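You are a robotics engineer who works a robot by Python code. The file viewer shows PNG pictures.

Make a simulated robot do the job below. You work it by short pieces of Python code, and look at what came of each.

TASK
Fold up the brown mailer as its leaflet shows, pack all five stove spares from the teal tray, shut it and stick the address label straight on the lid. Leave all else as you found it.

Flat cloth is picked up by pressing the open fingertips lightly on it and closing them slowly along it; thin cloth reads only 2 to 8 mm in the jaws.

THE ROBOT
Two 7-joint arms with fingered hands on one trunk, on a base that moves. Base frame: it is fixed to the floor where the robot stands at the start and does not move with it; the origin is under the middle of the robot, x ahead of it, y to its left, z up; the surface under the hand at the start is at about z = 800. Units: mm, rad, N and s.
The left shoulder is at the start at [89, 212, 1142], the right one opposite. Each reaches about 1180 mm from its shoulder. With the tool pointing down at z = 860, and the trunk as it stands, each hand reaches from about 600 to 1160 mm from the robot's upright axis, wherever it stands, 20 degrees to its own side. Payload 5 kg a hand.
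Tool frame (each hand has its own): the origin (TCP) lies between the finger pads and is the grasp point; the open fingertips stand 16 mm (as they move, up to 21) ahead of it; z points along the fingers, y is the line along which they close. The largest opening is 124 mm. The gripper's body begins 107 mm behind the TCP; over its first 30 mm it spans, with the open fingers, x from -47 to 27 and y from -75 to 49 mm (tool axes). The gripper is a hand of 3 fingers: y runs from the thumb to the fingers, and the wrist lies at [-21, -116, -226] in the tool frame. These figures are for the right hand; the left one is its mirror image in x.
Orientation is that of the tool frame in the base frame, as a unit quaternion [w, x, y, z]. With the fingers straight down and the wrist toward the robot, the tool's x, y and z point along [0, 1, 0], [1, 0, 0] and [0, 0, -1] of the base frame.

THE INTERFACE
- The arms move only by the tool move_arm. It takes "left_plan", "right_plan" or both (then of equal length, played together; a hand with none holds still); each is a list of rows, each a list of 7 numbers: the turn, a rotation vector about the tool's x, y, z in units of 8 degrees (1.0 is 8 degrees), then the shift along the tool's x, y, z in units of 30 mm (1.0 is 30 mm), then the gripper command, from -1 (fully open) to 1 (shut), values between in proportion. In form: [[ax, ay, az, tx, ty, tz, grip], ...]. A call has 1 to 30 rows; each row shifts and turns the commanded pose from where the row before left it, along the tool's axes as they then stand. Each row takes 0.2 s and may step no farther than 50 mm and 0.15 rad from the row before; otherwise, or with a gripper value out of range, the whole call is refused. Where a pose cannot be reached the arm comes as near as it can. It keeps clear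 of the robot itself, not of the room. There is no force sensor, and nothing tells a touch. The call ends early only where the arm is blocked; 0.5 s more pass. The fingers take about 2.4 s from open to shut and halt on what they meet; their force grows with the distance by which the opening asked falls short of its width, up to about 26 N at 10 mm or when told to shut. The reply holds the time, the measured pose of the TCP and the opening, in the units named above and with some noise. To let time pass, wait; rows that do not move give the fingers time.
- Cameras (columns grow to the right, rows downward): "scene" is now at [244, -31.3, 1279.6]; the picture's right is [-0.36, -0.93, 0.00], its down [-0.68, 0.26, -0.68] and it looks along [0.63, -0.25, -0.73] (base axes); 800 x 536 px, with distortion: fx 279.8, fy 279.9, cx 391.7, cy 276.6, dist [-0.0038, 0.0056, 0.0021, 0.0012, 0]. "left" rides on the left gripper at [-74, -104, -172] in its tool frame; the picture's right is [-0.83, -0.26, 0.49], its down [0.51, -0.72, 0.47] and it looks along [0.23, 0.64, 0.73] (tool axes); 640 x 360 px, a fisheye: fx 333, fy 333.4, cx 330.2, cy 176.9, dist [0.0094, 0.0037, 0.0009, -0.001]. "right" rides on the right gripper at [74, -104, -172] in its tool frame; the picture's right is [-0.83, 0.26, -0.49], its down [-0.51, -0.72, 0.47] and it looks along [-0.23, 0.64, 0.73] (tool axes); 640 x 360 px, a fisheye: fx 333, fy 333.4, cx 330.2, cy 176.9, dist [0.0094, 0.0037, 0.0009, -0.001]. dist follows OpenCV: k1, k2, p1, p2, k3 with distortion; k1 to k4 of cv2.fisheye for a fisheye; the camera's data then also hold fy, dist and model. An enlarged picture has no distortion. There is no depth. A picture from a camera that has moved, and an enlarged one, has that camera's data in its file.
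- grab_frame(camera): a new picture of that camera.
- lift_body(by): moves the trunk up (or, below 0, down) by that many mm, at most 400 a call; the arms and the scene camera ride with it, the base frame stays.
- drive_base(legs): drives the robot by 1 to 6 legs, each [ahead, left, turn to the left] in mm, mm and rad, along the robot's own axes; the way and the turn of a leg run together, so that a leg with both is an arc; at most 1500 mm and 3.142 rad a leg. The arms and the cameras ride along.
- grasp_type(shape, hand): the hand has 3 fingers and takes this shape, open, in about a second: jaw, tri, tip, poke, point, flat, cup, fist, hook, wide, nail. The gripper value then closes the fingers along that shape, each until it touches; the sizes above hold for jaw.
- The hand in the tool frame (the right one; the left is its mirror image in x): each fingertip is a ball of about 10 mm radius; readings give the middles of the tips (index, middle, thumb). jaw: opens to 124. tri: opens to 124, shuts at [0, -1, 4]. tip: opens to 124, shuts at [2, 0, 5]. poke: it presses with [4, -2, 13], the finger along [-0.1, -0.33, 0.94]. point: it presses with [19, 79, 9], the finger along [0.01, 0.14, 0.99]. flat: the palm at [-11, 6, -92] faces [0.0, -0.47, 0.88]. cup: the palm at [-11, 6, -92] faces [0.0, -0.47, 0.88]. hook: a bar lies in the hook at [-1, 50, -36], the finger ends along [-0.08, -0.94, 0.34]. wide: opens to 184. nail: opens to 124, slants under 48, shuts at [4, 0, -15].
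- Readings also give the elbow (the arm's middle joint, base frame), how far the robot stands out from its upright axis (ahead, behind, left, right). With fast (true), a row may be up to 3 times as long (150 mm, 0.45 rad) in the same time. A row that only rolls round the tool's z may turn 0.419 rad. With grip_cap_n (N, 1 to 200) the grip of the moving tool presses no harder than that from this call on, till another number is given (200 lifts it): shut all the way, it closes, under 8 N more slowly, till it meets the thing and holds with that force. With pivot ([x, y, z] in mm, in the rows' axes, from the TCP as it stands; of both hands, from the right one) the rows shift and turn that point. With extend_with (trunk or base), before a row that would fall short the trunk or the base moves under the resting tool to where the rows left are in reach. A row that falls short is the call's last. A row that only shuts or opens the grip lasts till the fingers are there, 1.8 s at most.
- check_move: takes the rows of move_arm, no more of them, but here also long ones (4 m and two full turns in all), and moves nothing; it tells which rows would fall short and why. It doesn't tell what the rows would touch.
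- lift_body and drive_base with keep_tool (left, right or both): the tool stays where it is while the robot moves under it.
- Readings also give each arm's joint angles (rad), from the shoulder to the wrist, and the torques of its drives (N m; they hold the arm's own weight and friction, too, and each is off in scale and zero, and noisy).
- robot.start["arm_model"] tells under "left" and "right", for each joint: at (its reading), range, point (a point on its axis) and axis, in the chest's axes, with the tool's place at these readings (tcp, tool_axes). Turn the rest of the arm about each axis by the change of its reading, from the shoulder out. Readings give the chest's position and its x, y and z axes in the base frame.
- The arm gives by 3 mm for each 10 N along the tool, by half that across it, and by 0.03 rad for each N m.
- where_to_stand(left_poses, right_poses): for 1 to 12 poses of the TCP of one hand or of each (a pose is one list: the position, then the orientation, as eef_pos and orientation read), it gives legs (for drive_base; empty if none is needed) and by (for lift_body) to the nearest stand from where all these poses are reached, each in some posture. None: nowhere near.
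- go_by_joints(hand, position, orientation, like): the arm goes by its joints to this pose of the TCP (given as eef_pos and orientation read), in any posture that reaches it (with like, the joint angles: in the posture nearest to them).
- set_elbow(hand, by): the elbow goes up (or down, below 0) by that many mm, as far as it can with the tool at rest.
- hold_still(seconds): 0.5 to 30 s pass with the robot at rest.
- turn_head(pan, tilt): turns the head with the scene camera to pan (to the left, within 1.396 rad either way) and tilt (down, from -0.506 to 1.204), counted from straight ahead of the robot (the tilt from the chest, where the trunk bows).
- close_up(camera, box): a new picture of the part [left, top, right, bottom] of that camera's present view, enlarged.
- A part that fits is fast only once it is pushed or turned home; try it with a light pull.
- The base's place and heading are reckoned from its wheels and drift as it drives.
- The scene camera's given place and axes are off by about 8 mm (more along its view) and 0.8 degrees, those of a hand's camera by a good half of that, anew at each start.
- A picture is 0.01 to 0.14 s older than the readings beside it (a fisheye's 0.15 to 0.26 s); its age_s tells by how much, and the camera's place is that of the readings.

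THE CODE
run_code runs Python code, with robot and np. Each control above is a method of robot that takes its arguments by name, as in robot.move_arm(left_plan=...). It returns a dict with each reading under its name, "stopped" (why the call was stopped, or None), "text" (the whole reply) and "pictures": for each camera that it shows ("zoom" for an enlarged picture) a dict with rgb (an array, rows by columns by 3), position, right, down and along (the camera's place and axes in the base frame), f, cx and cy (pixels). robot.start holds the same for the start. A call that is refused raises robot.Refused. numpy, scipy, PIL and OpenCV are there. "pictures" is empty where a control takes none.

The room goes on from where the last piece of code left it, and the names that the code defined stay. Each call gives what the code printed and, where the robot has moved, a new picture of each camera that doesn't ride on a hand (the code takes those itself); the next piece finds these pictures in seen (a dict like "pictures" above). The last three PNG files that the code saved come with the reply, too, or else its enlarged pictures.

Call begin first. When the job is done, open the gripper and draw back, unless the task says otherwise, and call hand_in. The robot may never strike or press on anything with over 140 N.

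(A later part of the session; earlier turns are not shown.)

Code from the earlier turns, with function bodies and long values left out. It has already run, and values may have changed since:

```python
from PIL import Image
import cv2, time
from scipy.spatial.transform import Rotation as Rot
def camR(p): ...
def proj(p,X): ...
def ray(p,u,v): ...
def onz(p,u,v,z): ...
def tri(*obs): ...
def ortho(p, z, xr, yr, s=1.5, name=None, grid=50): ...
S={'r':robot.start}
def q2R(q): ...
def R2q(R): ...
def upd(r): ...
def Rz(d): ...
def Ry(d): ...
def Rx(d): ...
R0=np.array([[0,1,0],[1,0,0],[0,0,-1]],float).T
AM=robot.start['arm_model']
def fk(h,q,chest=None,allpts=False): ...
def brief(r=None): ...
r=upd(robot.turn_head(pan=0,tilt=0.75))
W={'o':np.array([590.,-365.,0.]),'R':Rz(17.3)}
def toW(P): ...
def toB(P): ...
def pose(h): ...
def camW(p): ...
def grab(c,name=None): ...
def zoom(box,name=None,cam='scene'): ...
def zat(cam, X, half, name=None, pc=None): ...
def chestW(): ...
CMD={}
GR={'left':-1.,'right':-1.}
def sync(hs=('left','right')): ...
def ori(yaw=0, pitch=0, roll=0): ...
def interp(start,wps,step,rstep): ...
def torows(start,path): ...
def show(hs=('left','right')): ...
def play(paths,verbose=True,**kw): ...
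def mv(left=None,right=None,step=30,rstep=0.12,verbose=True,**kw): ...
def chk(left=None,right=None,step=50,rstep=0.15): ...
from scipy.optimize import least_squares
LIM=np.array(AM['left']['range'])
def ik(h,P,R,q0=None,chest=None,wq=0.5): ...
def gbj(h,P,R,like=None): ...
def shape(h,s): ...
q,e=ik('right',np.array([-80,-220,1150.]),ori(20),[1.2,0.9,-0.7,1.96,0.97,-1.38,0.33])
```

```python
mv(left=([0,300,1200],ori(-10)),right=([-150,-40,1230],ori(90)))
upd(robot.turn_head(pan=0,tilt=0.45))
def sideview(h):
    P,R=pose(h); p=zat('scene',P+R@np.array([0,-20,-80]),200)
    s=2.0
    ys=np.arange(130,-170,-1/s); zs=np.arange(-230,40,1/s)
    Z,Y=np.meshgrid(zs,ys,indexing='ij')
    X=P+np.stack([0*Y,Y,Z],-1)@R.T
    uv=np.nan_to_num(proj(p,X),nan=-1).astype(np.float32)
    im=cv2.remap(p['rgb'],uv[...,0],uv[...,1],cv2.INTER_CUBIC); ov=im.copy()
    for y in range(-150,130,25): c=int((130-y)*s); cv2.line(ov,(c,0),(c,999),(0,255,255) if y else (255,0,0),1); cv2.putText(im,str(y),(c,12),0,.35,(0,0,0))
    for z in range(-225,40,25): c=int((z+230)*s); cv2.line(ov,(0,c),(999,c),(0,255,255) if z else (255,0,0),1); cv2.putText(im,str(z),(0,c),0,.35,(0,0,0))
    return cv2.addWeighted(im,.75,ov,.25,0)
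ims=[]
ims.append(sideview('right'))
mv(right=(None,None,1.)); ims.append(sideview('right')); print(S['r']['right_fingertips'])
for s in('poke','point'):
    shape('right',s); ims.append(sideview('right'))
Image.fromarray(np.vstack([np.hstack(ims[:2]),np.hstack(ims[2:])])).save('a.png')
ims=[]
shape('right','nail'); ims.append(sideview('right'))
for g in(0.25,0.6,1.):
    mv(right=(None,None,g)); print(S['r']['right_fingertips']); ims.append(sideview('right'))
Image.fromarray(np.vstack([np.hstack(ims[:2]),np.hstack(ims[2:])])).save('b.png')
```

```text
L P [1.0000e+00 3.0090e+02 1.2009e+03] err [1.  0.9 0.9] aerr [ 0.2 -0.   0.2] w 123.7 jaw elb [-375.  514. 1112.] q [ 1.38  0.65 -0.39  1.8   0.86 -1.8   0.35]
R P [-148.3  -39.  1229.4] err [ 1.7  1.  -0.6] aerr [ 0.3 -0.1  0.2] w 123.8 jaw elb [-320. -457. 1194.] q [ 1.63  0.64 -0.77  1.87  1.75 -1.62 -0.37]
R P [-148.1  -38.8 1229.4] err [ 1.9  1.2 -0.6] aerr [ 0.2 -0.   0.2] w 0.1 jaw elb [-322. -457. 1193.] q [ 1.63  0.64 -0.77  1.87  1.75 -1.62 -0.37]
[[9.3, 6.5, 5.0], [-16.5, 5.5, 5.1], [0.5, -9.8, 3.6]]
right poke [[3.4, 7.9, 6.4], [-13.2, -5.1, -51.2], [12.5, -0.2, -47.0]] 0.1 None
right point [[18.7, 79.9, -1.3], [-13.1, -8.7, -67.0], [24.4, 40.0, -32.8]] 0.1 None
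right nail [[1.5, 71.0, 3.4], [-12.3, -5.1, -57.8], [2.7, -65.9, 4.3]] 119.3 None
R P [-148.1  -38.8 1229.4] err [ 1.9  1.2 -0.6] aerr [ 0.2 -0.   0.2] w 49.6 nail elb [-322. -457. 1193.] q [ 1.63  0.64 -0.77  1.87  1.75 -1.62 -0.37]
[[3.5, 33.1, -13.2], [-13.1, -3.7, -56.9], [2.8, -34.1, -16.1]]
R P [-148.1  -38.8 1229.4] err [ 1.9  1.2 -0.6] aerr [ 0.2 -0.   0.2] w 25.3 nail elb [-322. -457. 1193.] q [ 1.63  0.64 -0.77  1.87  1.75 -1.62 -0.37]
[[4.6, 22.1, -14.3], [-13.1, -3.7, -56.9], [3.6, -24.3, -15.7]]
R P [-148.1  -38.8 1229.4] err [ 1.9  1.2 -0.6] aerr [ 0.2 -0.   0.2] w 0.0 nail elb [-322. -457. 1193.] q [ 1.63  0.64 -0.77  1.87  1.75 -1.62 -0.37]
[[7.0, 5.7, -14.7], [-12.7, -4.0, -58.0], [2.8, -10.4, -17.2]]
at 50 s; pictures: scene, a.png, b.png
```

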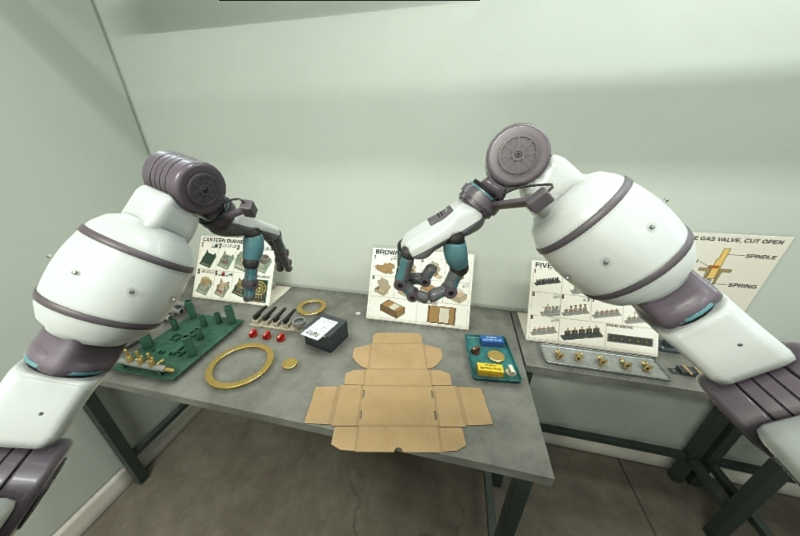

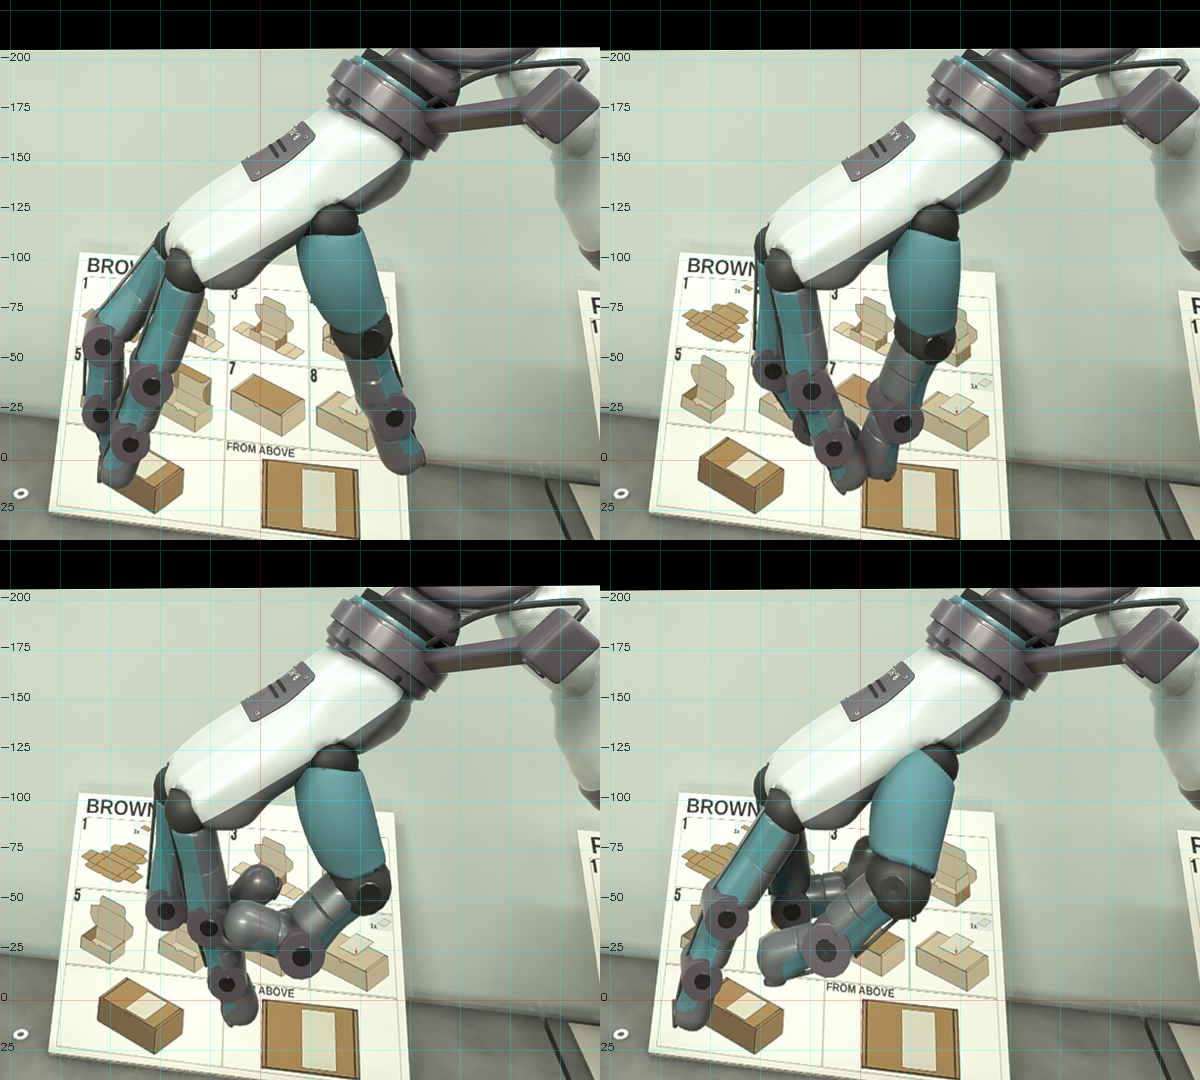

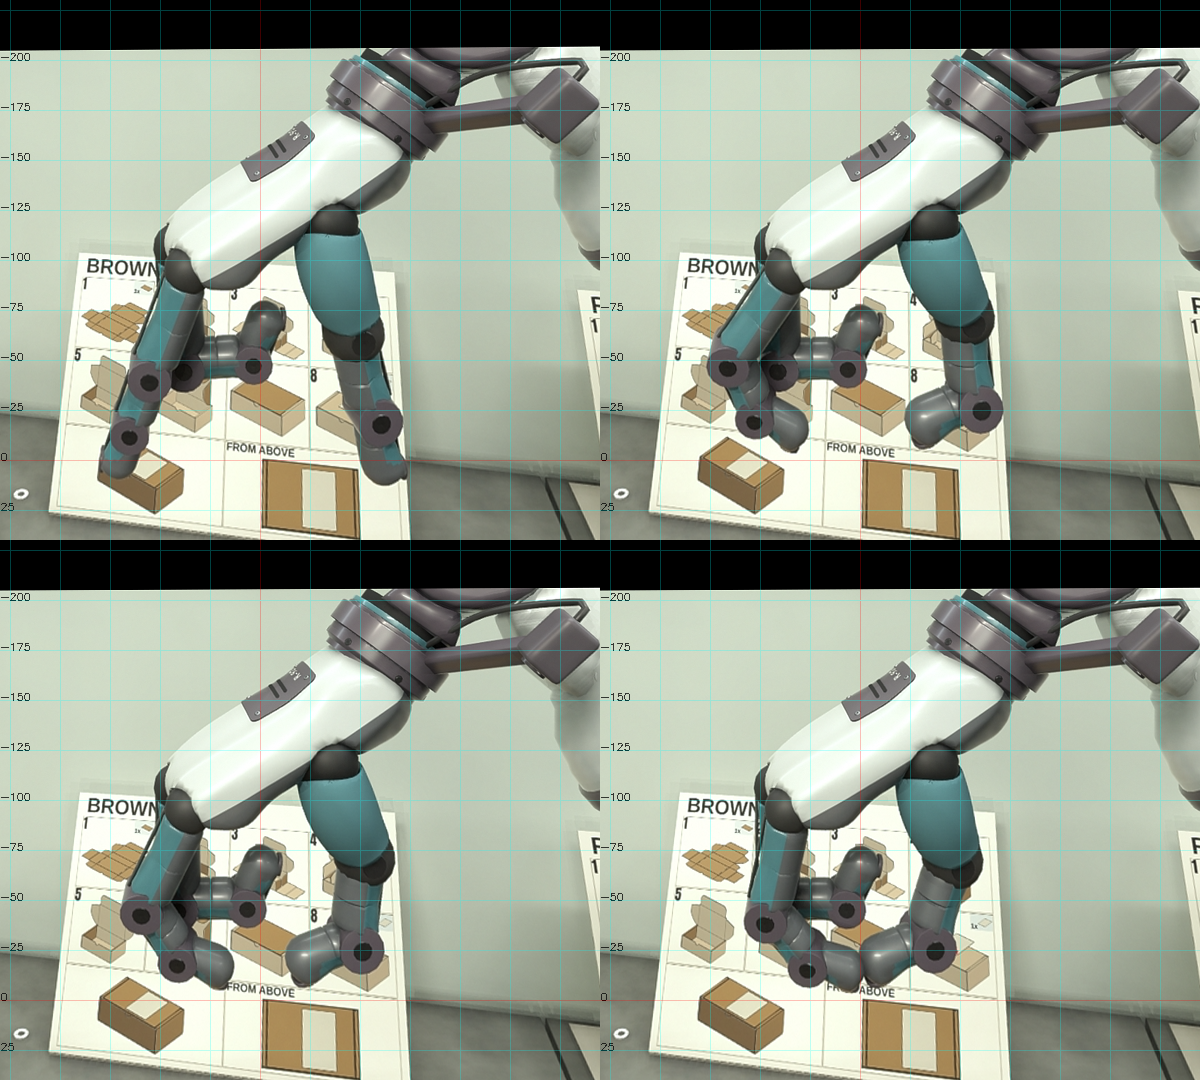

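```python
np.set_printoptions(suppress=True,precision=2)
shape('right','jaw')
upd(robot.turn_head(pan=0,tilt=0.6))
mv(right=([-60,-260,1050],ori(30)),left=([-60,260,1050],ori(-30)))
ps=zat('scene',[60,0,803],330,'c.png')
ortho(ps,803,(-170,370),(-300,300),1.7,'a.png')
pr=grab('right');pl=grab('left')
Image.fromarray(np.vstack([pl['rgb'],pr['rgb']])).save('b.png')
```

```text
right jaw [[8.2, 64.8, 6.4], [-15.1, 67.1, 6.2], [-1.6, -68.9, 3.5]] 116.8 None
L P [ -58.3  261.9 1049.8] err [ 1.7  1.9 -0.2] aerr [ 0.2 -0.2  0.2] w 123.7 jaw elb [-456.  532. 1025.] q [ 1.06  0.71 -0.36  1.96  0.97 -1.57  0.1 ]
R P [ -61.  -260.8 1051.6] err [-1.  -0.8  1.6] aerr [-0.1  0.1  0.1] w 118.0 jaw elb [-486. -595. 1152.] q [ 1.28  1.05 -0.76  1.95  1.21 -1.24  0.22]
at 60 s; pictures: scene, c.png, a.png, b.png
```

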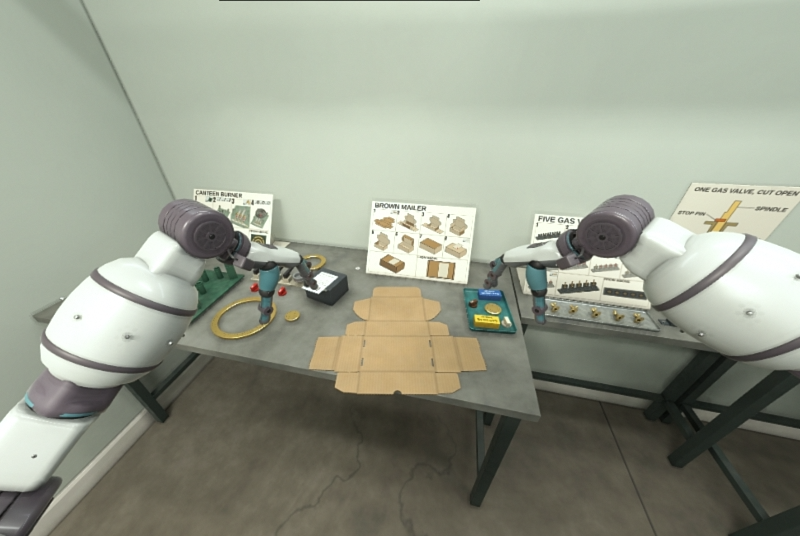

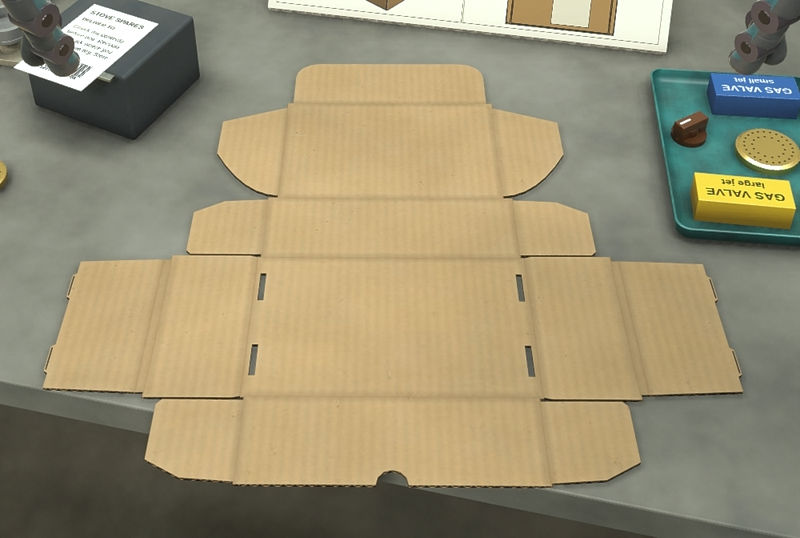

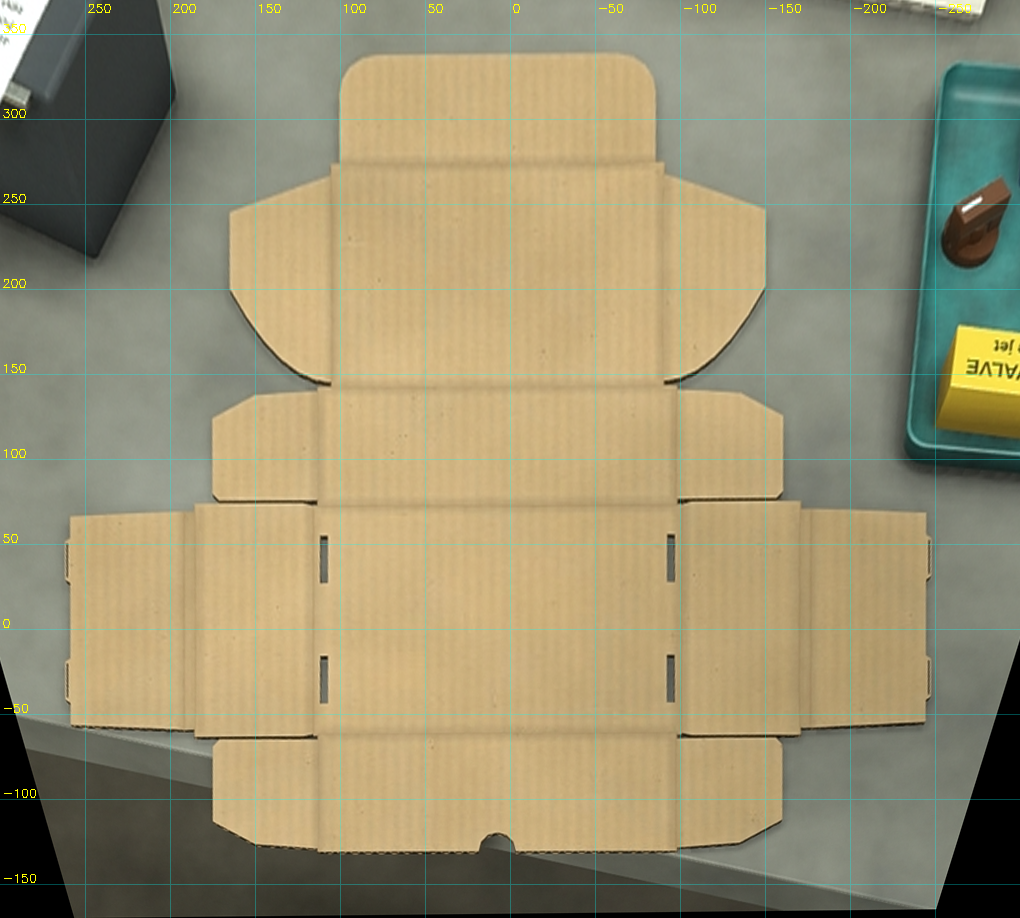

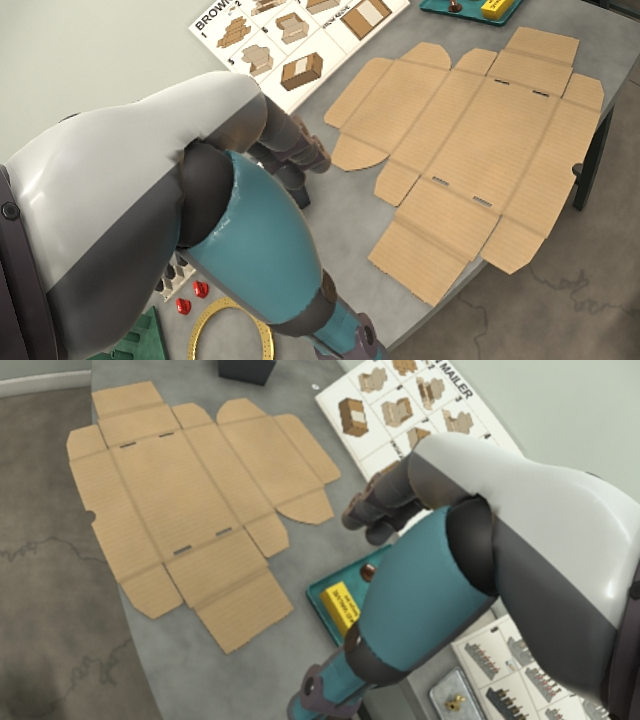

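```python
views=[]
def coll(cams=('left','right')):
    for c in cams:
        p=zat(c,[40,5,803],260); p['cam']=c; views.append(p)
ps['cam']='scene'; views.append(ps)
coll()
mv(right=([-20,-200,980],ori(45,10)),left=([-20,200,980],ori(-45,10))); robot.hold_still(seconds=0.5); coll()
mv(right=([-40,-150,1080],ori(0,-10)),left=([-40,170,1100],ori(0,-10))); robot.hold_still(seconds=0.5); coll()
mv(right=([100,-200,1050],ori(70,0)),left=([100,220,1050],ori(-70,0))); robot.hold_still(seconds=0.5); coll()
mv(right=([-60,-260,1050],ori(30)),left=([-60,260,1050],ori(-30)))
upd(robot.turn_head(pan=0.4,tilt=0.9)); robot.hold_still(seconds=0.5); coll(['scene'])
upd(robot.turn_head(pan=0.,tilt=0.6)); robot.hold_still(seconds=0.5); coll(['scene'])
ims=[ortho(p,803,(-170,370),(-300,300),0.5,grid=50) for p in views]
ims.append(0*ims[0])
Image.fromarray(np.vstack([np.hstack(ims[i*4:i*4+4]) for i in range(3)])).save('a.png')
```

```text
L P [-17.1 200.9 981.7] err [2.9 0.9 1.7] aerr [-0.  -0.  -0.1] w 123.7 jaw elb [-466.  498.  983.] q [ 0.97  0.62 -0.39  1.82  1.06 -1.29 -0.24]
R P [ -20.5 -199.7  980.6] err [-0.5  0.3  0.6] aerr [-0.1 -0.1  0.2] w 118.0 jaw elb [-476. -568. 1107.] q [ 1.18  0.95 -0.78  1.83  1.29 -0.96 -0.14]
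L P [ -36.   169.5 1099.4] err [ 4.  -0.5 -0.6] aerr [-0.2  0.1 -0.1] w 123.7 jaw elb [-351.  456. 1079.] q [ 1.35  0.53 -0.62  1.87  0.76 -1.92  0.73]
R P [ -39.1 -149.  1079.8] err [ 0.9  1.  -0.2] aerr [-0.   0.1 -0.1] w 118.0 jaw elb [-362. -488. 1143.] q [ 1.48  0.73 -0.87  1.9   0.93 -1.73  0.88]
L P [ 100.4  218.  1051.6] err [ 0.4 -2.   1.6] aerr [-0.  -0.  -0.4] w 123.7 jaw elb [-319.  441. 1121.] q [ 1.47  0.49 -0.62  1.19  1.35 -1.55 -0.8 ]
R P [  99.9 -197.8 1052.8] err [-0.1  2.2  2.8] aerr [0.  0.1 0.3] w 118.0 jaw elb [-324. -447. 1153.] q [ 1.53  0.61 -0.79  1.2   1.51 -1.45 -0.79]
L P [ -57.9  259.9 1050.5] err [ 2.1 -0.1  0.5] aerr [-0.   0.1 -0.1] w 123.7 jaw elb [-461.  571. 1071.] q [ 1.13  0.82 -0.51  1.95  1.05 -1.46  0.17]
R P [ -60.8 -258.7 1050.1] err [-0.8  1.3  0.1] aerr [-0.2 -0.  -0. ] w 118.0 jaw elb [-487. -590. 1144.] q [ 1.25  1.03 -0.71  1.95  1.19 -1.27  0.22]
at 89 s; pictures: scene, a.png
```

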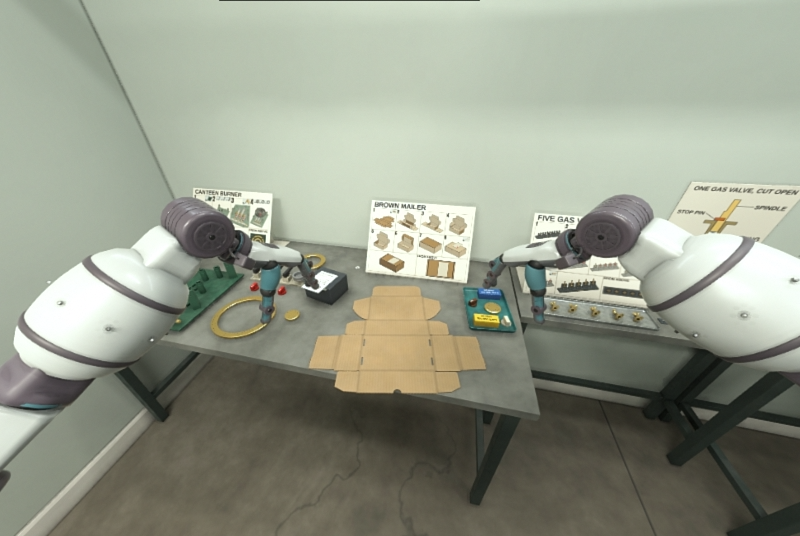

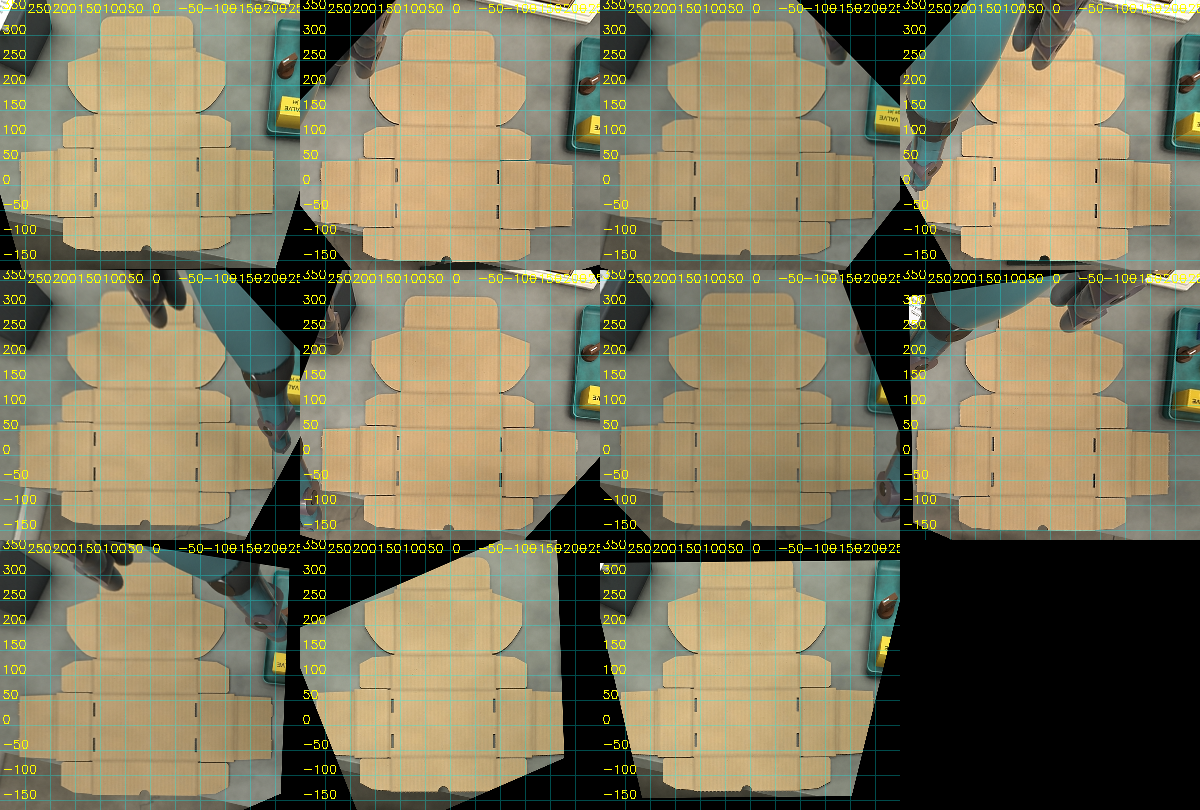

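```python
XR,YR,SC=(-200,400),(-320,320),2.0
def chroma(im):
    f=im.astype(np.float32); c=(f[...,0]-f[...,2])/(f.sum(-1)+30)
    return np.clip((c-0.04)/0.09,0,1).astype(np.float32)
feats=[(41,110),(-29,110),(41,-94),(-29,-94),(-125,8),(66,259),(-56,259),(68,-244),(-55,-244),(245,164),(247,-150),(330,95),(332,-80),(128,172),(130,-158),(-118,170),(-116,-155),(145,115),(145,-100),(272,105),(272,-90),(-63,180),(-63,-165),(74,180),(75,-165)]
def px(x,y): return int(round((XR[1]-x)*SC)),int(round((YR[1]-y)*SC))
ref=chroma(ortho(views[0],803,XR,YR,SC,grid=0))
obs=[]
for vi,p in enumerate(views):
    im=ortho(p,803,XR,YR,SC,grid=0); c=chroma(im)
    (dx,dy),_=cv2.phaseCorrelate(ref,c)
    n=0
    for fi,(x,y) in enumerate(feats):
        r0,c0=px(x,y); h=36; m=24
        T=ref[r0-h:r0+h+1,c0-h:c0+h+1]
        r1,c1=int(r0+dy),int(c0+dx)
        if min(r1,c1)-h-m<0: continue
        A=c[r1-h-m:r1+h+m+1,c1-h-m:c1+h+m+1]
        if A.shape!=(2*(h+m)+1,)*2: continue
        res=cv2.matchTemplate(A,T,cv2.TM_CCOEFF_NORMED); _,mx,_,loc=cv2.minMaxLoc(res)
        if mx>0.88 and 0<loc[0]<2*m and 0<loc[1]<2*m:
            X=np.array([XR[1]-(r1+loc[1]-m)/SC,YR[1]-(c1+loc[0]-m)/SC,803]); d=X-p['position']
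            obs.append((vi,fi,camR(p).T@d/np.linalg.norm(d))); n+=1
    print(vi,p['cam'],round(dx,1),round(dy,1),n)
cams=['scene','left','right']
def resid(x,pri=True):
    cc=x[:18].reshape(3,6); z=x[18]; F=x[19:19+2*len(feats)].reshape(-1,2); out=[]
    Rs=[];Ps=[]
    for p in views:
        c=cc[cams.index(p['cam'])]; R=camR(p); Rs.append(R@Rot.from_rotvec(np.radians(c[3:])).as_matrix()); Ps.append(p['position']+R@c[:3])
    for vi,fi,d in obs:
        w=Rs[vi]@d; X=Ps[vi]+w*(z-Ps[vi][2])/w[2]; out+=list(X[:2]-F[fi])
    if pri: out+=list((cc/np.array([[6,6,9,.7,.7,.7],[4,4,5,.45,.45,.45],[4,4,5,.45,.45,.45]])).ravel()*1.5)
    return np.array(out)
x0=np.r_[np.zeros(18),803,np.array(feats,float).ravel()]
sol=least_squares(resid,x0,loss='soft_l1'); x=sol.x
print(x[:18].reshape(3,6),x[18]); rr=resid(x,False).reshape(-1,2); print(rr.std(0))
for vi in range(len(views)): print(vi,rr[[o[0]==vi for o in obs]].mean(0),end=';')
print(np.c_[np.array(feats),x[19:].reshape(-1,2)])
```

```text
0 scene -0.0 -0.0 25
1 left 4.9 43.9 22
2 right 3.0 17.1 23
3 left -2.9 37.1 19
4 right 0.6 18.4 20
5 left 12.9 32.6 23
6 right 4.0 21.1 24
7 left -8.1 36.8 20
8 right -2.8 20.9 21
9 scene -12.8 3.5 21
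10 scene 0.4 -0.0 23
[[-1.36  0.37 -7.53 -0.41  0.11  0.42]
 [-3.43  0.94  6.97  0.15 -0.32 -0.43]
 [-1.5  -0.54 -0.46 -0.09 -0.1  -0.05]] 802.6243531132151
[1.02 0.98]
0 [-0.02 -0.06];1 [-1.49  0.04];2 [0.7  0.05];3 [ 0.92 -0.35];4 [-0.03 -0.19];5 [ 0.79 -0.35];6 [-0.61 -0.26];7 [0.32 0.52];8 [-0.84  0.33];9 [0.1  0.69];10 [-0.61 -0.14];[[  41.    110.     30.66  111.16]
 [ -29.    110.    -38.87  111.64]
 [  41.    -94.     28.78  -92.67]
 [ -29.    -94.    -40.74  -92.4 ]
 [-125.      8.   -135.37   10.41]
 [  66.    259.     56.58  260.38]
 [ -56.    259.    -64.45  260.65]
 [  68.   -244.     54.1  -242.33]
 [ -55.   -244.    -67.6  -241.84]
 [ 245.    164.    233.34  164.13]
 [ 247.   -150.    232.16 -149.51]
 [ 330.     95.    316.05   94.92]
 [ 332.    -80.    316.79  -80.46]
 [ 128.    172.    117.27  172.98]
 [ 130.   -158.    116.32 -157.13]
 [-118.    170.   -126.99  172.37]
 [-116.   -155.   -127.45 -153.24]
 [ 145.    115.    134.1   115.39]
 [ 145.   -100.    131.81  -99.09]
 [ 272.    105.    259.21  104.98]
 [ 272.    -90.    257.29  -90.2 ]
 [ -63.    180.    -71.75  182.12]
 [ -63.   -165.    -74.97 -163.15]
 [  74.    180.     64.1   181.18]
 [  75.   -165.     61.71 -163.7 ]]
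at 89 s; pictures: none, as the robot has not moved
```

```python
CAL={c:x[6*i:6*i+6].copy() for i,c in enumerate(cams)}
o=toB([-5.05,9.43,0]); Wold=dict(W); W['o']=o; W['R']=Rz(16.8)
for h in CMD:
    Pb=Wold['R']@CMD[h][0]+Wold['o']; CMD[h]=(toW(Pb),W['R'].T@Wold['R']@CMD[h][1])
def camW(p,c):
    p=dict(p); R=W['R'].T@camR(p); P=toW(p['position'])+R@CAL[c][:3]
    R=R@Rot.from_rotvec(np.radians(CAL[c][3:])).as_matrix()
    p['position']=P; p['right'],p['down'],p['along']=R.T; p['cam']=c
    return p
def grab(c,name=None):
    p=camW(robot.grab_frame(camera=c)['pictures'][c],c)
    if name: Image.fromarray(p['rgb']).save(name)
    return p
def zoom(box,name=None,cam='scene'):
    p=camW(robot.close_up(camera=cam, box=[int(round(b)) for b in box])['pictures']['zoom'],cam)
    if name: Image.fromarray(p['rgb']).save(name)
    return p
ps=zat('scene',[60,0,803],330)
ortho(ps,802.6,(-170,370),(-300,300),2,'a.png')
pl=zat('left',[0,180,803],110,'b.png')
pr=zat('right',[0,-180,803],110,'c.png')
show()
```

```text
L P [ -55.5  249.9 1050.3] err [ 1.6 -0.2  0.3] aerr [-0.   0.1 -0.1] w 123.7 jaw elb [-464.  555. 1069.] q [ 1.13  0.82 -0.51  1.95  1.05 -1.46  0.17]
R P [ -53.4 -268.6 1050.2] err [-0.8  1.3  0.2] aerr [-0.2 -0.  -0. ] w 118.0 jaw elb [-476. -604. 1144.] q [ 1.25  1.03 -0.71  1.95  1.19 -1.27  0.22]
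at 95 s; pictures: a.png, b.png, c.png
```

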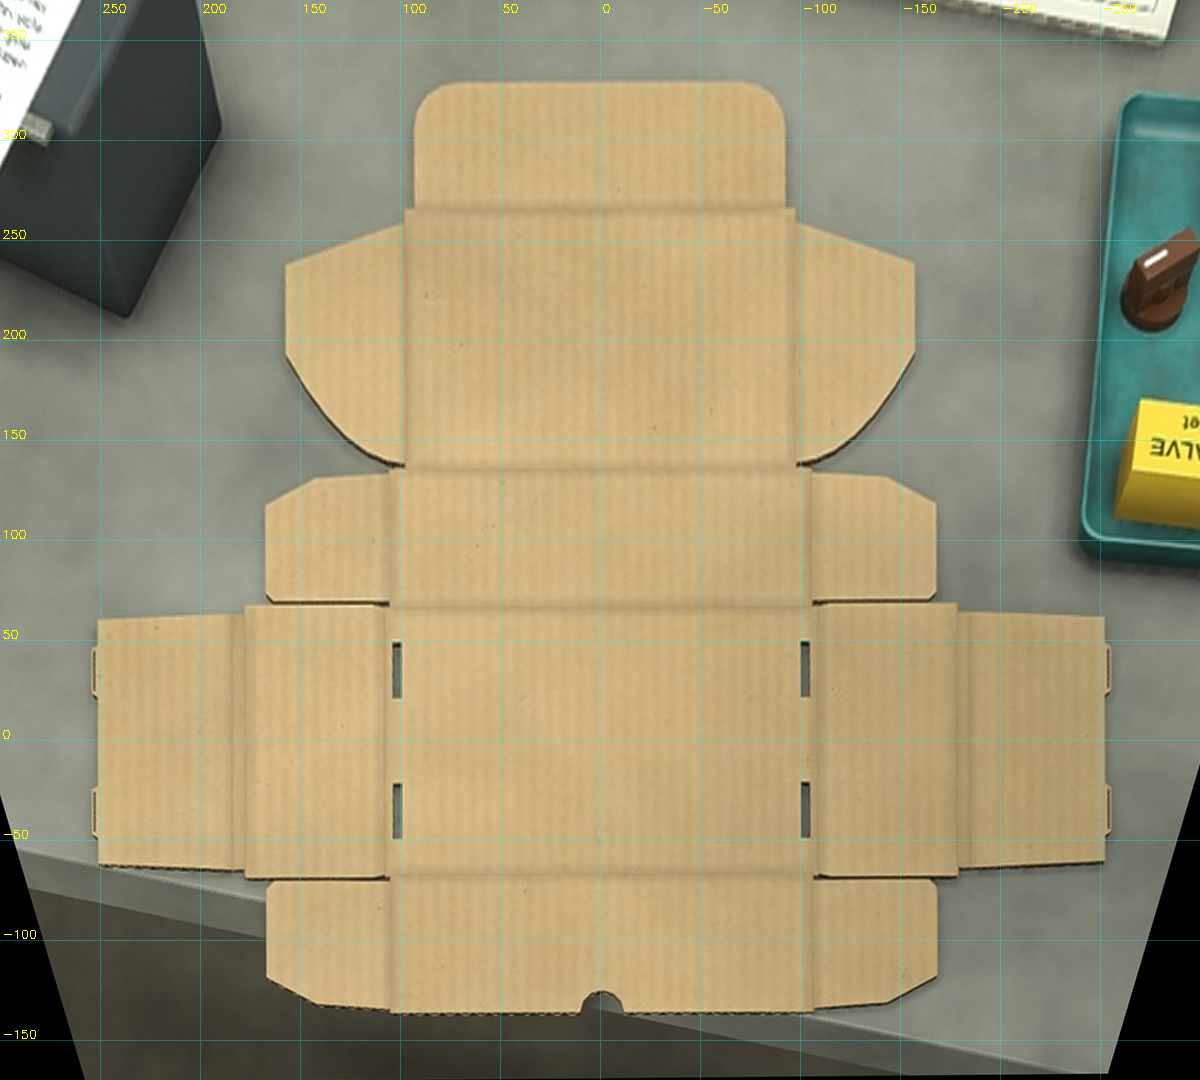

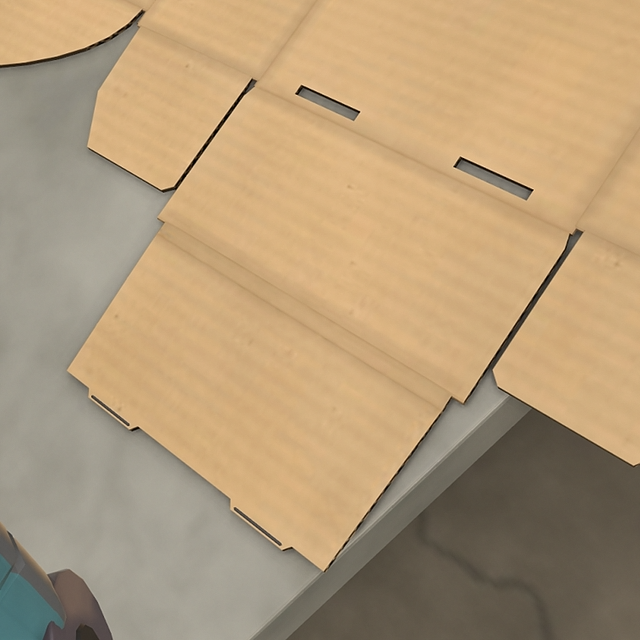

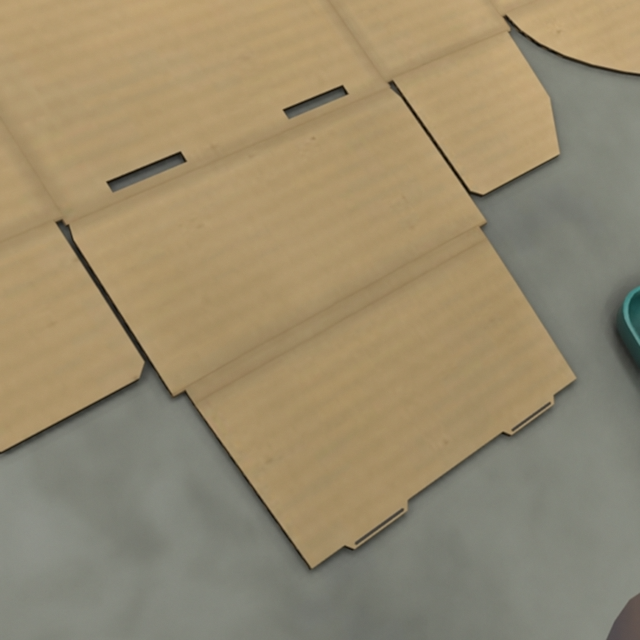

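```python
def tips(h):
    P,R=pose(h); return P+np.array(S['r'][h+'_fingertips'])@R.T
def off(h,i): return np.array(S['r'][h+'_fingertips'][i],float)
def at(X,R,o,g=None): return (np.array(X,float)-R@np.array(o,float),R,g)
def wait(s=0.5): upd(robot.hold_still(seconds=s))
shape('right','poke'); wait(0.5); oR=off('right',0); print(oR)
RR=ori(60,0)
mv(right=[at([10,-50,950],RR,oR),at([10,-50,830],RR,oR)])
for z in (820,817,815,814,813,812,811,810,809):
    mv(right=at([10,-50,z],RR,oR),verbose=False); wait(0.5)
    print(z,tips('right')[0],pose('right')[0]-CMD['right'][0],off('right',0),S['r']['right_joint torques'])
zat('left',[10,-50,820],90,'a.png')
```

```text
right poke [[4.2, 10.1, 6.1], [-12.6, -3.7, -54.8], [51.9, 44.4, -37.2]] 0.1 None
[ 1.8 13.6  7. ]
R P [  4.5 -64.2 838.2] err [-0.3 -1.6  1.2] aerr [ 0.   0.1 -0.2] w 0.1 poke elb [-380. -450. 1031.] q [ 1.21  0.6  -0.94  1.55  1.18 -1.08 -0.35]
820 [  9.33 -50.61 820.7 ] [1.09 0.32 0.7 ] [ 2.9 11.9  7. ] [41.07, 6.9, 14.37, 10.84, 0.8, 1.41, 0.19]
817 [  8.27 -51.46 817.7 ] [ 0.12 -1.16 -0.2 ] [ 3.3 12.4  6.1] [41.46, 6.54, 14.48, 10.75, 0.78, 1.39, 0.19]
815 [  8.58 -50.41 816.9 ] [ 0.44 -0.11  1.  ] [ 3.3 12.4  6.1] [41.32, 6.7, 14.24, 10.71, 0.81, 1.34, 0.2]
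814 [  9.09 -50.45 815.2 ] [ 0.95 -0.16  0.3 ] [ 3.3 12.4  6.1] [41.52, 6.11, 14.58, 10.74, 0.86, 1.41, 0.21]
813 [  9.09 -50.45 815.2 ] [ 0.95 -0.16  1.3 ] [ 3.3 12.4  6.1] [41.2, 6.73, 14.34, 10.7, 0.83, 1.43, 0.19]
812 [  5.66 -54.5  813.72] [0.64 0.56 0.4 ] [3.6 6.7 5.7] [40.67, 6.82, 13.96, 10.31, 0.66, 1.23, 0.16]
811 [  4.83 -56.46 814.52] [0.46 0.31 1.3 ] [3.3 4.9 4.8] [39.34, 6.57, 13.29, 10.33, 0.72, 1.33, 0.12]
810 [  1.55 -61.12 813.01] [ 0.8  -0.32 -0.3 ] [ 4.4 -0.4  3.7] [41.05, 6.39, 14.21, 11.07, 0.79, 1.32, 0.23]
809 [  4.82 -58.53 813.11] [1.38 0.24 2.7 ] [3.1 2.7 5.6] [37.93, 6.43, 12.61, 9.06, 0.55, 0.86, 0.11]
at 114 s; pictures: scene, a.png
```

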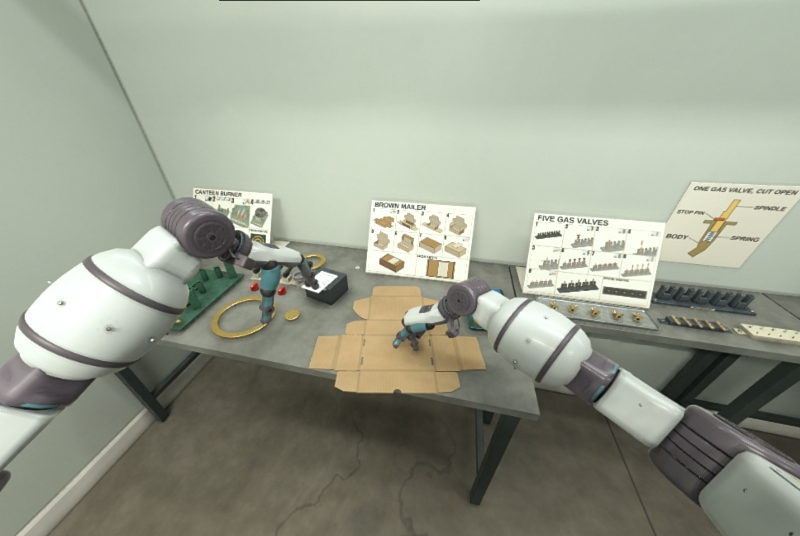

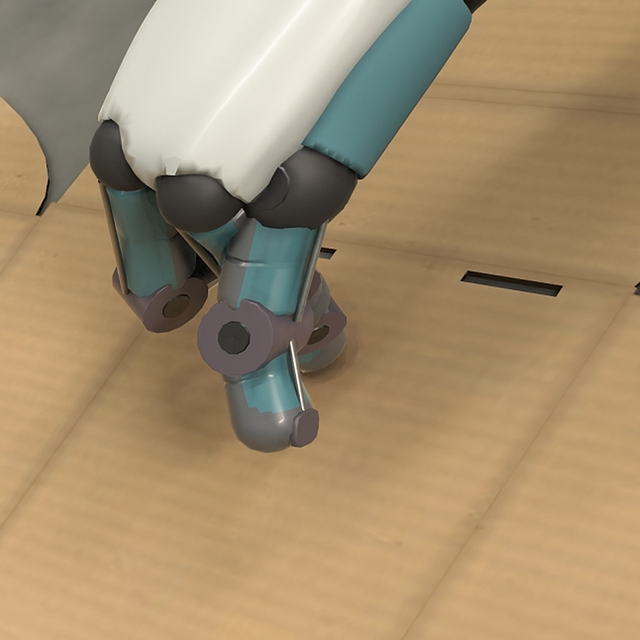

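```python
mv(right=at([10,-50,900],RR,oR))
shape('right','jaw'); wait(1); mv(right=(None,None,1.)); wait(.5); print(S['r']['right_fingertips'])
for z in (830,821,819,818,817,816,815,814):
    mv(right=([15,-50,z],RR),verbose=False); wait(0.5)
    print(z,tips('right')[:,2],pose('right')[0]-CMD['right'][0],S['r']['right_fingertips'],S['r']['right_joint torques'])
shape('left','nail'); mv(left=(None,None,0.25)); wait(.5); print(S['r']['left_fingertips'])
zat('left',[10,-50,820],90,'a.png')
```

```text
R P [  6.1 -63.8 908.1] err [ 1.3 -1.1  1.1] aerr [ 0.   0.1 -0.2] w 0.1 poke elb [-365. -459. 1059.] q [ 1.28  0.62 -0.92  1.61  1.21 -1.16 -0.29]
right jaw [[-0.2, 58.0, 7.0], [-17.0, 61.3, 5.3], [32.6, 57.3, -43.8]] 46.8 None
R P [  5.2 -63.  907.5] err [ 0.5 -0.3  0.5] aerr [ 0.   0.1 -0.2] w 9.0 jaw elb [-367. -457. 1062.] q [ 1.28  0.61 -0.92  1.61  1.21 -1.16 -0.29]
[[4.9, 44.1, 4.9], [-15.5, 6.1, 5.3], [37.0, 58.1, -40.7]]
830 [825.1  824.77 871.06] [ 0.34  0.03 -0.1 ] [[4.9, 41.2, 4.8], [-16.5, 5.7, 5.1], [37.8, 58.3, -41.1]] [42.24, 5.63, 14.44, 11.13, 0.83, 1.44, 0.21]
821 [816.9  816.17 862.36] [1.11 0.53 0.3 ] [[5.1, 38.6, 4.4], [-16.5, 5.7, 5.1], [37.3, 58.5, -41.0]] [42.34, 5.64, 14.67, 10.73, 0.8, 1.47, 0.21]
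819 [814.8  814.87 860.66] [1.56 0.61 0.5 ] [[4.9, 38.1, 4.7], [-15.2, 5.5, 4.6], [37.7, 58.1, -41.1]] [42.42, 5.47, 14.3, 10.83, 0.8, 1.41, 0.16]
818 [814.8  817.27 857.06] [ 0.7   0.55 -0.5 ] [[4.6, 30.3, 2.7], [-14.4, -3.9, 0.2], [37.5, 58.3, -39.5]] [42.61, 5.18, 14.14, 10.67, 0.73, 1.38, 0.19]
817 [815.   817.37 857.16] [0.83 0.62 0.6 ] [[5.5, 30.0, 2.6], [-14.4, -3.9, 0.2], [37.5, 58.3, -39.5]] [42.17, 5.69, 14.31, 10.83, 0.81, 1.44, 0.17]
816 [814.56 816.86 856.79] [ 0.1  -0.42  1.1 ] [[5.5, 30.0, 2.6], [-14.4, -3.9, 0.2], [37.5, 58.3, -39.5]] [40.91, 5.96, 13.84, 10.3, 0.75, 1.22, 0.17]
815 [814.53 816.75 856.81] [ 0.1  -0.42  2.  ] [[5.5, 30.0, 2.6], [-14.4, -3.9, 0.2], [37.5, 58.3, -39.5]] [40.03, 5.99, 13.05, 10.08, 0.74, 1.0, 0.17]
814 [814.32 816.58 856.55] [ 0.16 -0.23  2.8 ] [[5.5, 30.0, 2.6], [-14.4, -3.9, 0.2], [37.5, 58.3, -39.5]] [38.81, 6.0, 12.24, 9.7, 0.59, 0.78, 0.13]
left nail [[1.1, 71.2, 3.2], [13.0, -3.0, -54.8], [0.0, -72.2, 2.3]] 116.4 None
L P [ -55.6  250.  1049.4] err [ 1.6 -0.  -0.6] aerr [-0.   0.1 -0.1] w 47.9 nail elb [-463.  556. 1069.] q [ 1.13  0.82 -0.51  1.95  1.05 -1.45  0.17]
[[-3.0, 32.8, -14.7], [12.1, -3.9, -56.7], [-3.2, -33.9, -15.5]]
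at 141 s; pictures: scene, a.png
```

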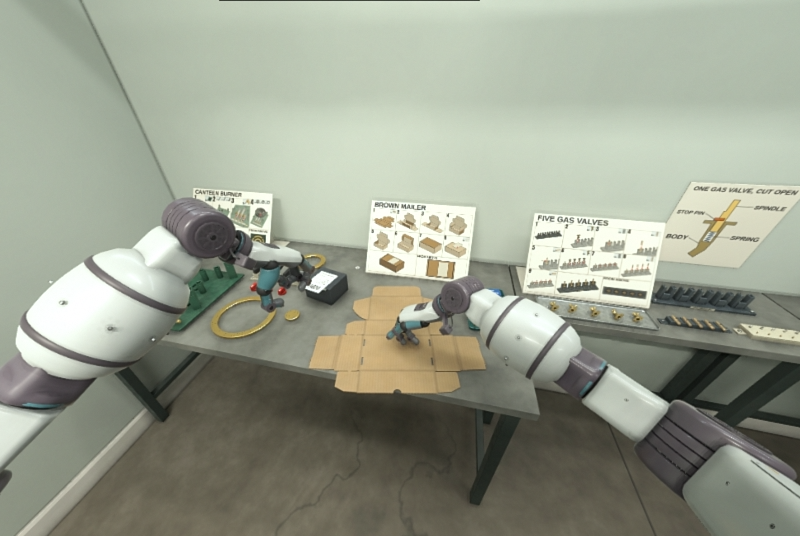

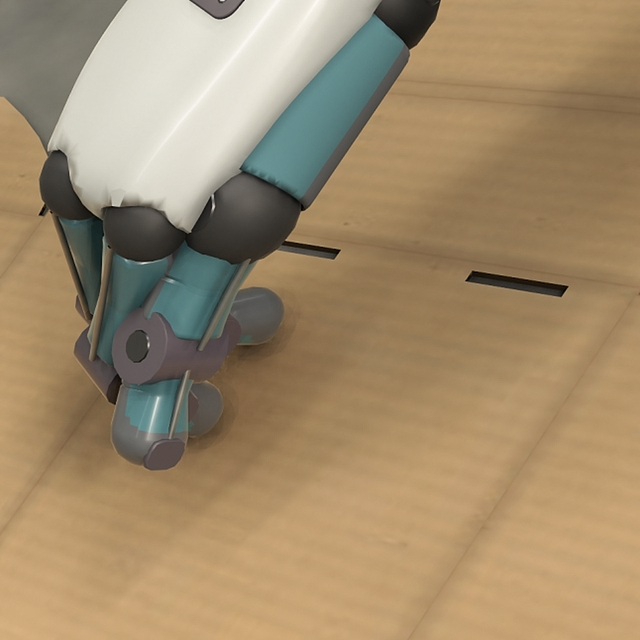

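```python
mv(right=[([15,-50,900],RR),([-150,-60,1150],ori(80))])
mv(right=(None,None,-1.)); wait(1); print(S['r']['right_fingertips'])
P,R=pose('right')
zat('scene',P+[0,0,60],130,'a.png')
zat('left',P+[0,0,60],130,'b.png')
grab('right','c.png')
```

```text
R P [-149.   -60.1 1149.8] err [ 1.  -0.1 -0.2] aerr [ 0.  0. -0.] w 2.3 jaw elb [-351. -505. 1150.] q [ 1.49  0.73 -0.79  1.99  1.59 -1.49 -0.24]
R P [-148.4  -60.  1149.7] err [ 1.6  0.  -0.3] aerr [ 0.   0.1 -0. ] w 51.5 jaw elb [-350. -504. 1150.] q [ 1.49  0.72 -0.79  1.99  1.59 -1.49 -0.24]
[[-2.9, 72.2, 1.3], [-18.2, 72.3, 4.9], [28.3, 57.3, -46.1]]
at 154 s; pictures: scene, a.png, b.png, c.png
```

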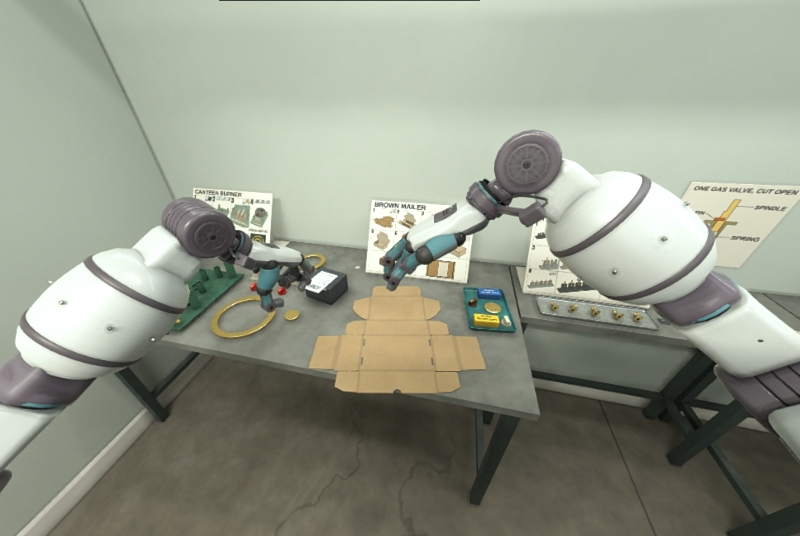

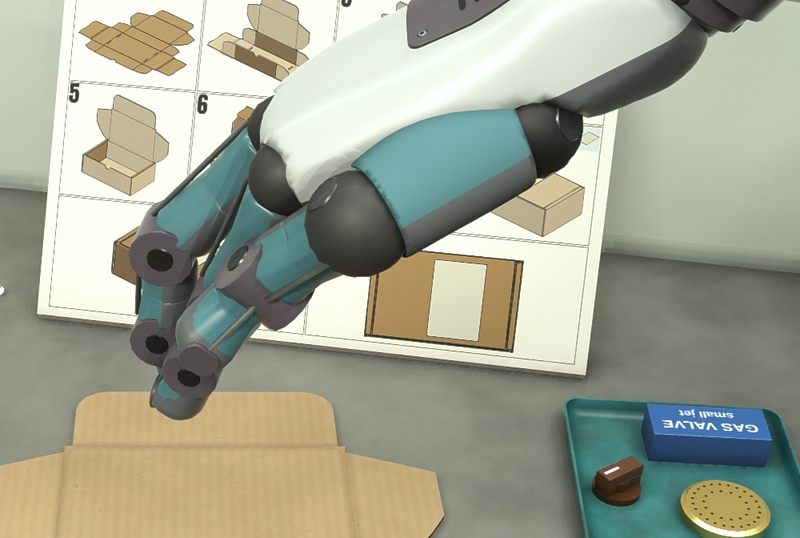

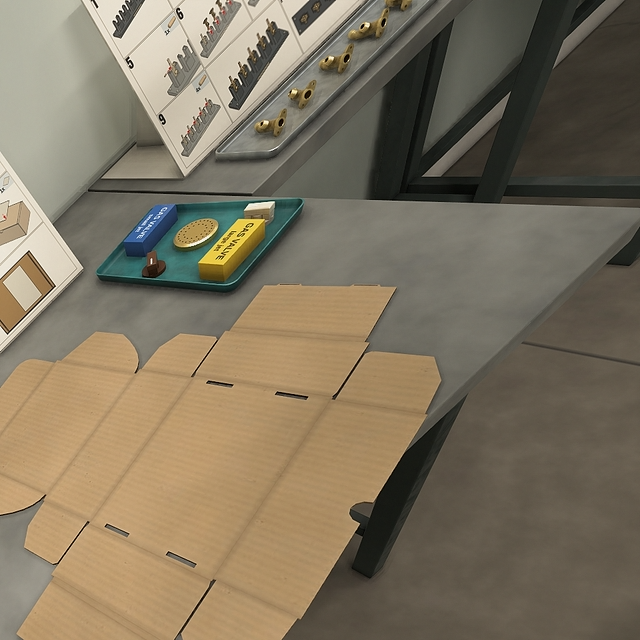

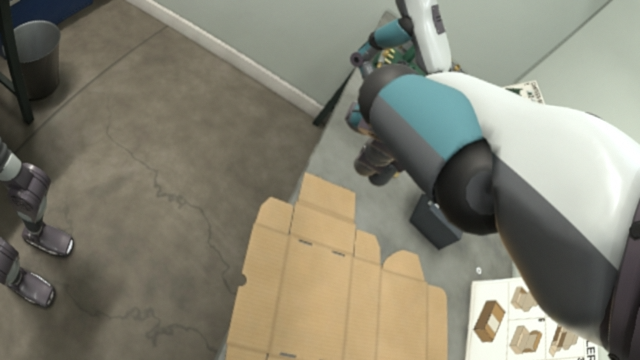

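```python
shape('right','flat'); wait(1); print(S['r']['right_fingertips'])
P,R=pose('right'); zat('scene',P+[0,0,60],150,'a.png')
shape('right','jaw'); wait(1); print(S['r']['right_fingertips'])
```

```text
right flat [[15.0, 116.3, -26.8], [-15.1, 125.2, -19.5], [60.3, 63.5, -54.3]] 0.1 None
[[15.8, 114.6, -25.8], [-15.1, 131.6, -24.0], [52.0, 69.4, -58.5]]
right jaw [[8.6, 70.6, 3.7], [-15.6, 73.8, 3.5], [10.5, -65.0, 4.4]] 119.6 None
[[8.6, 70.6, 3.7], [-16.0, 71.8, 4.9], [0.5, -72.4, 1.6]]
at 160 s; pictures: scene, a.png
```

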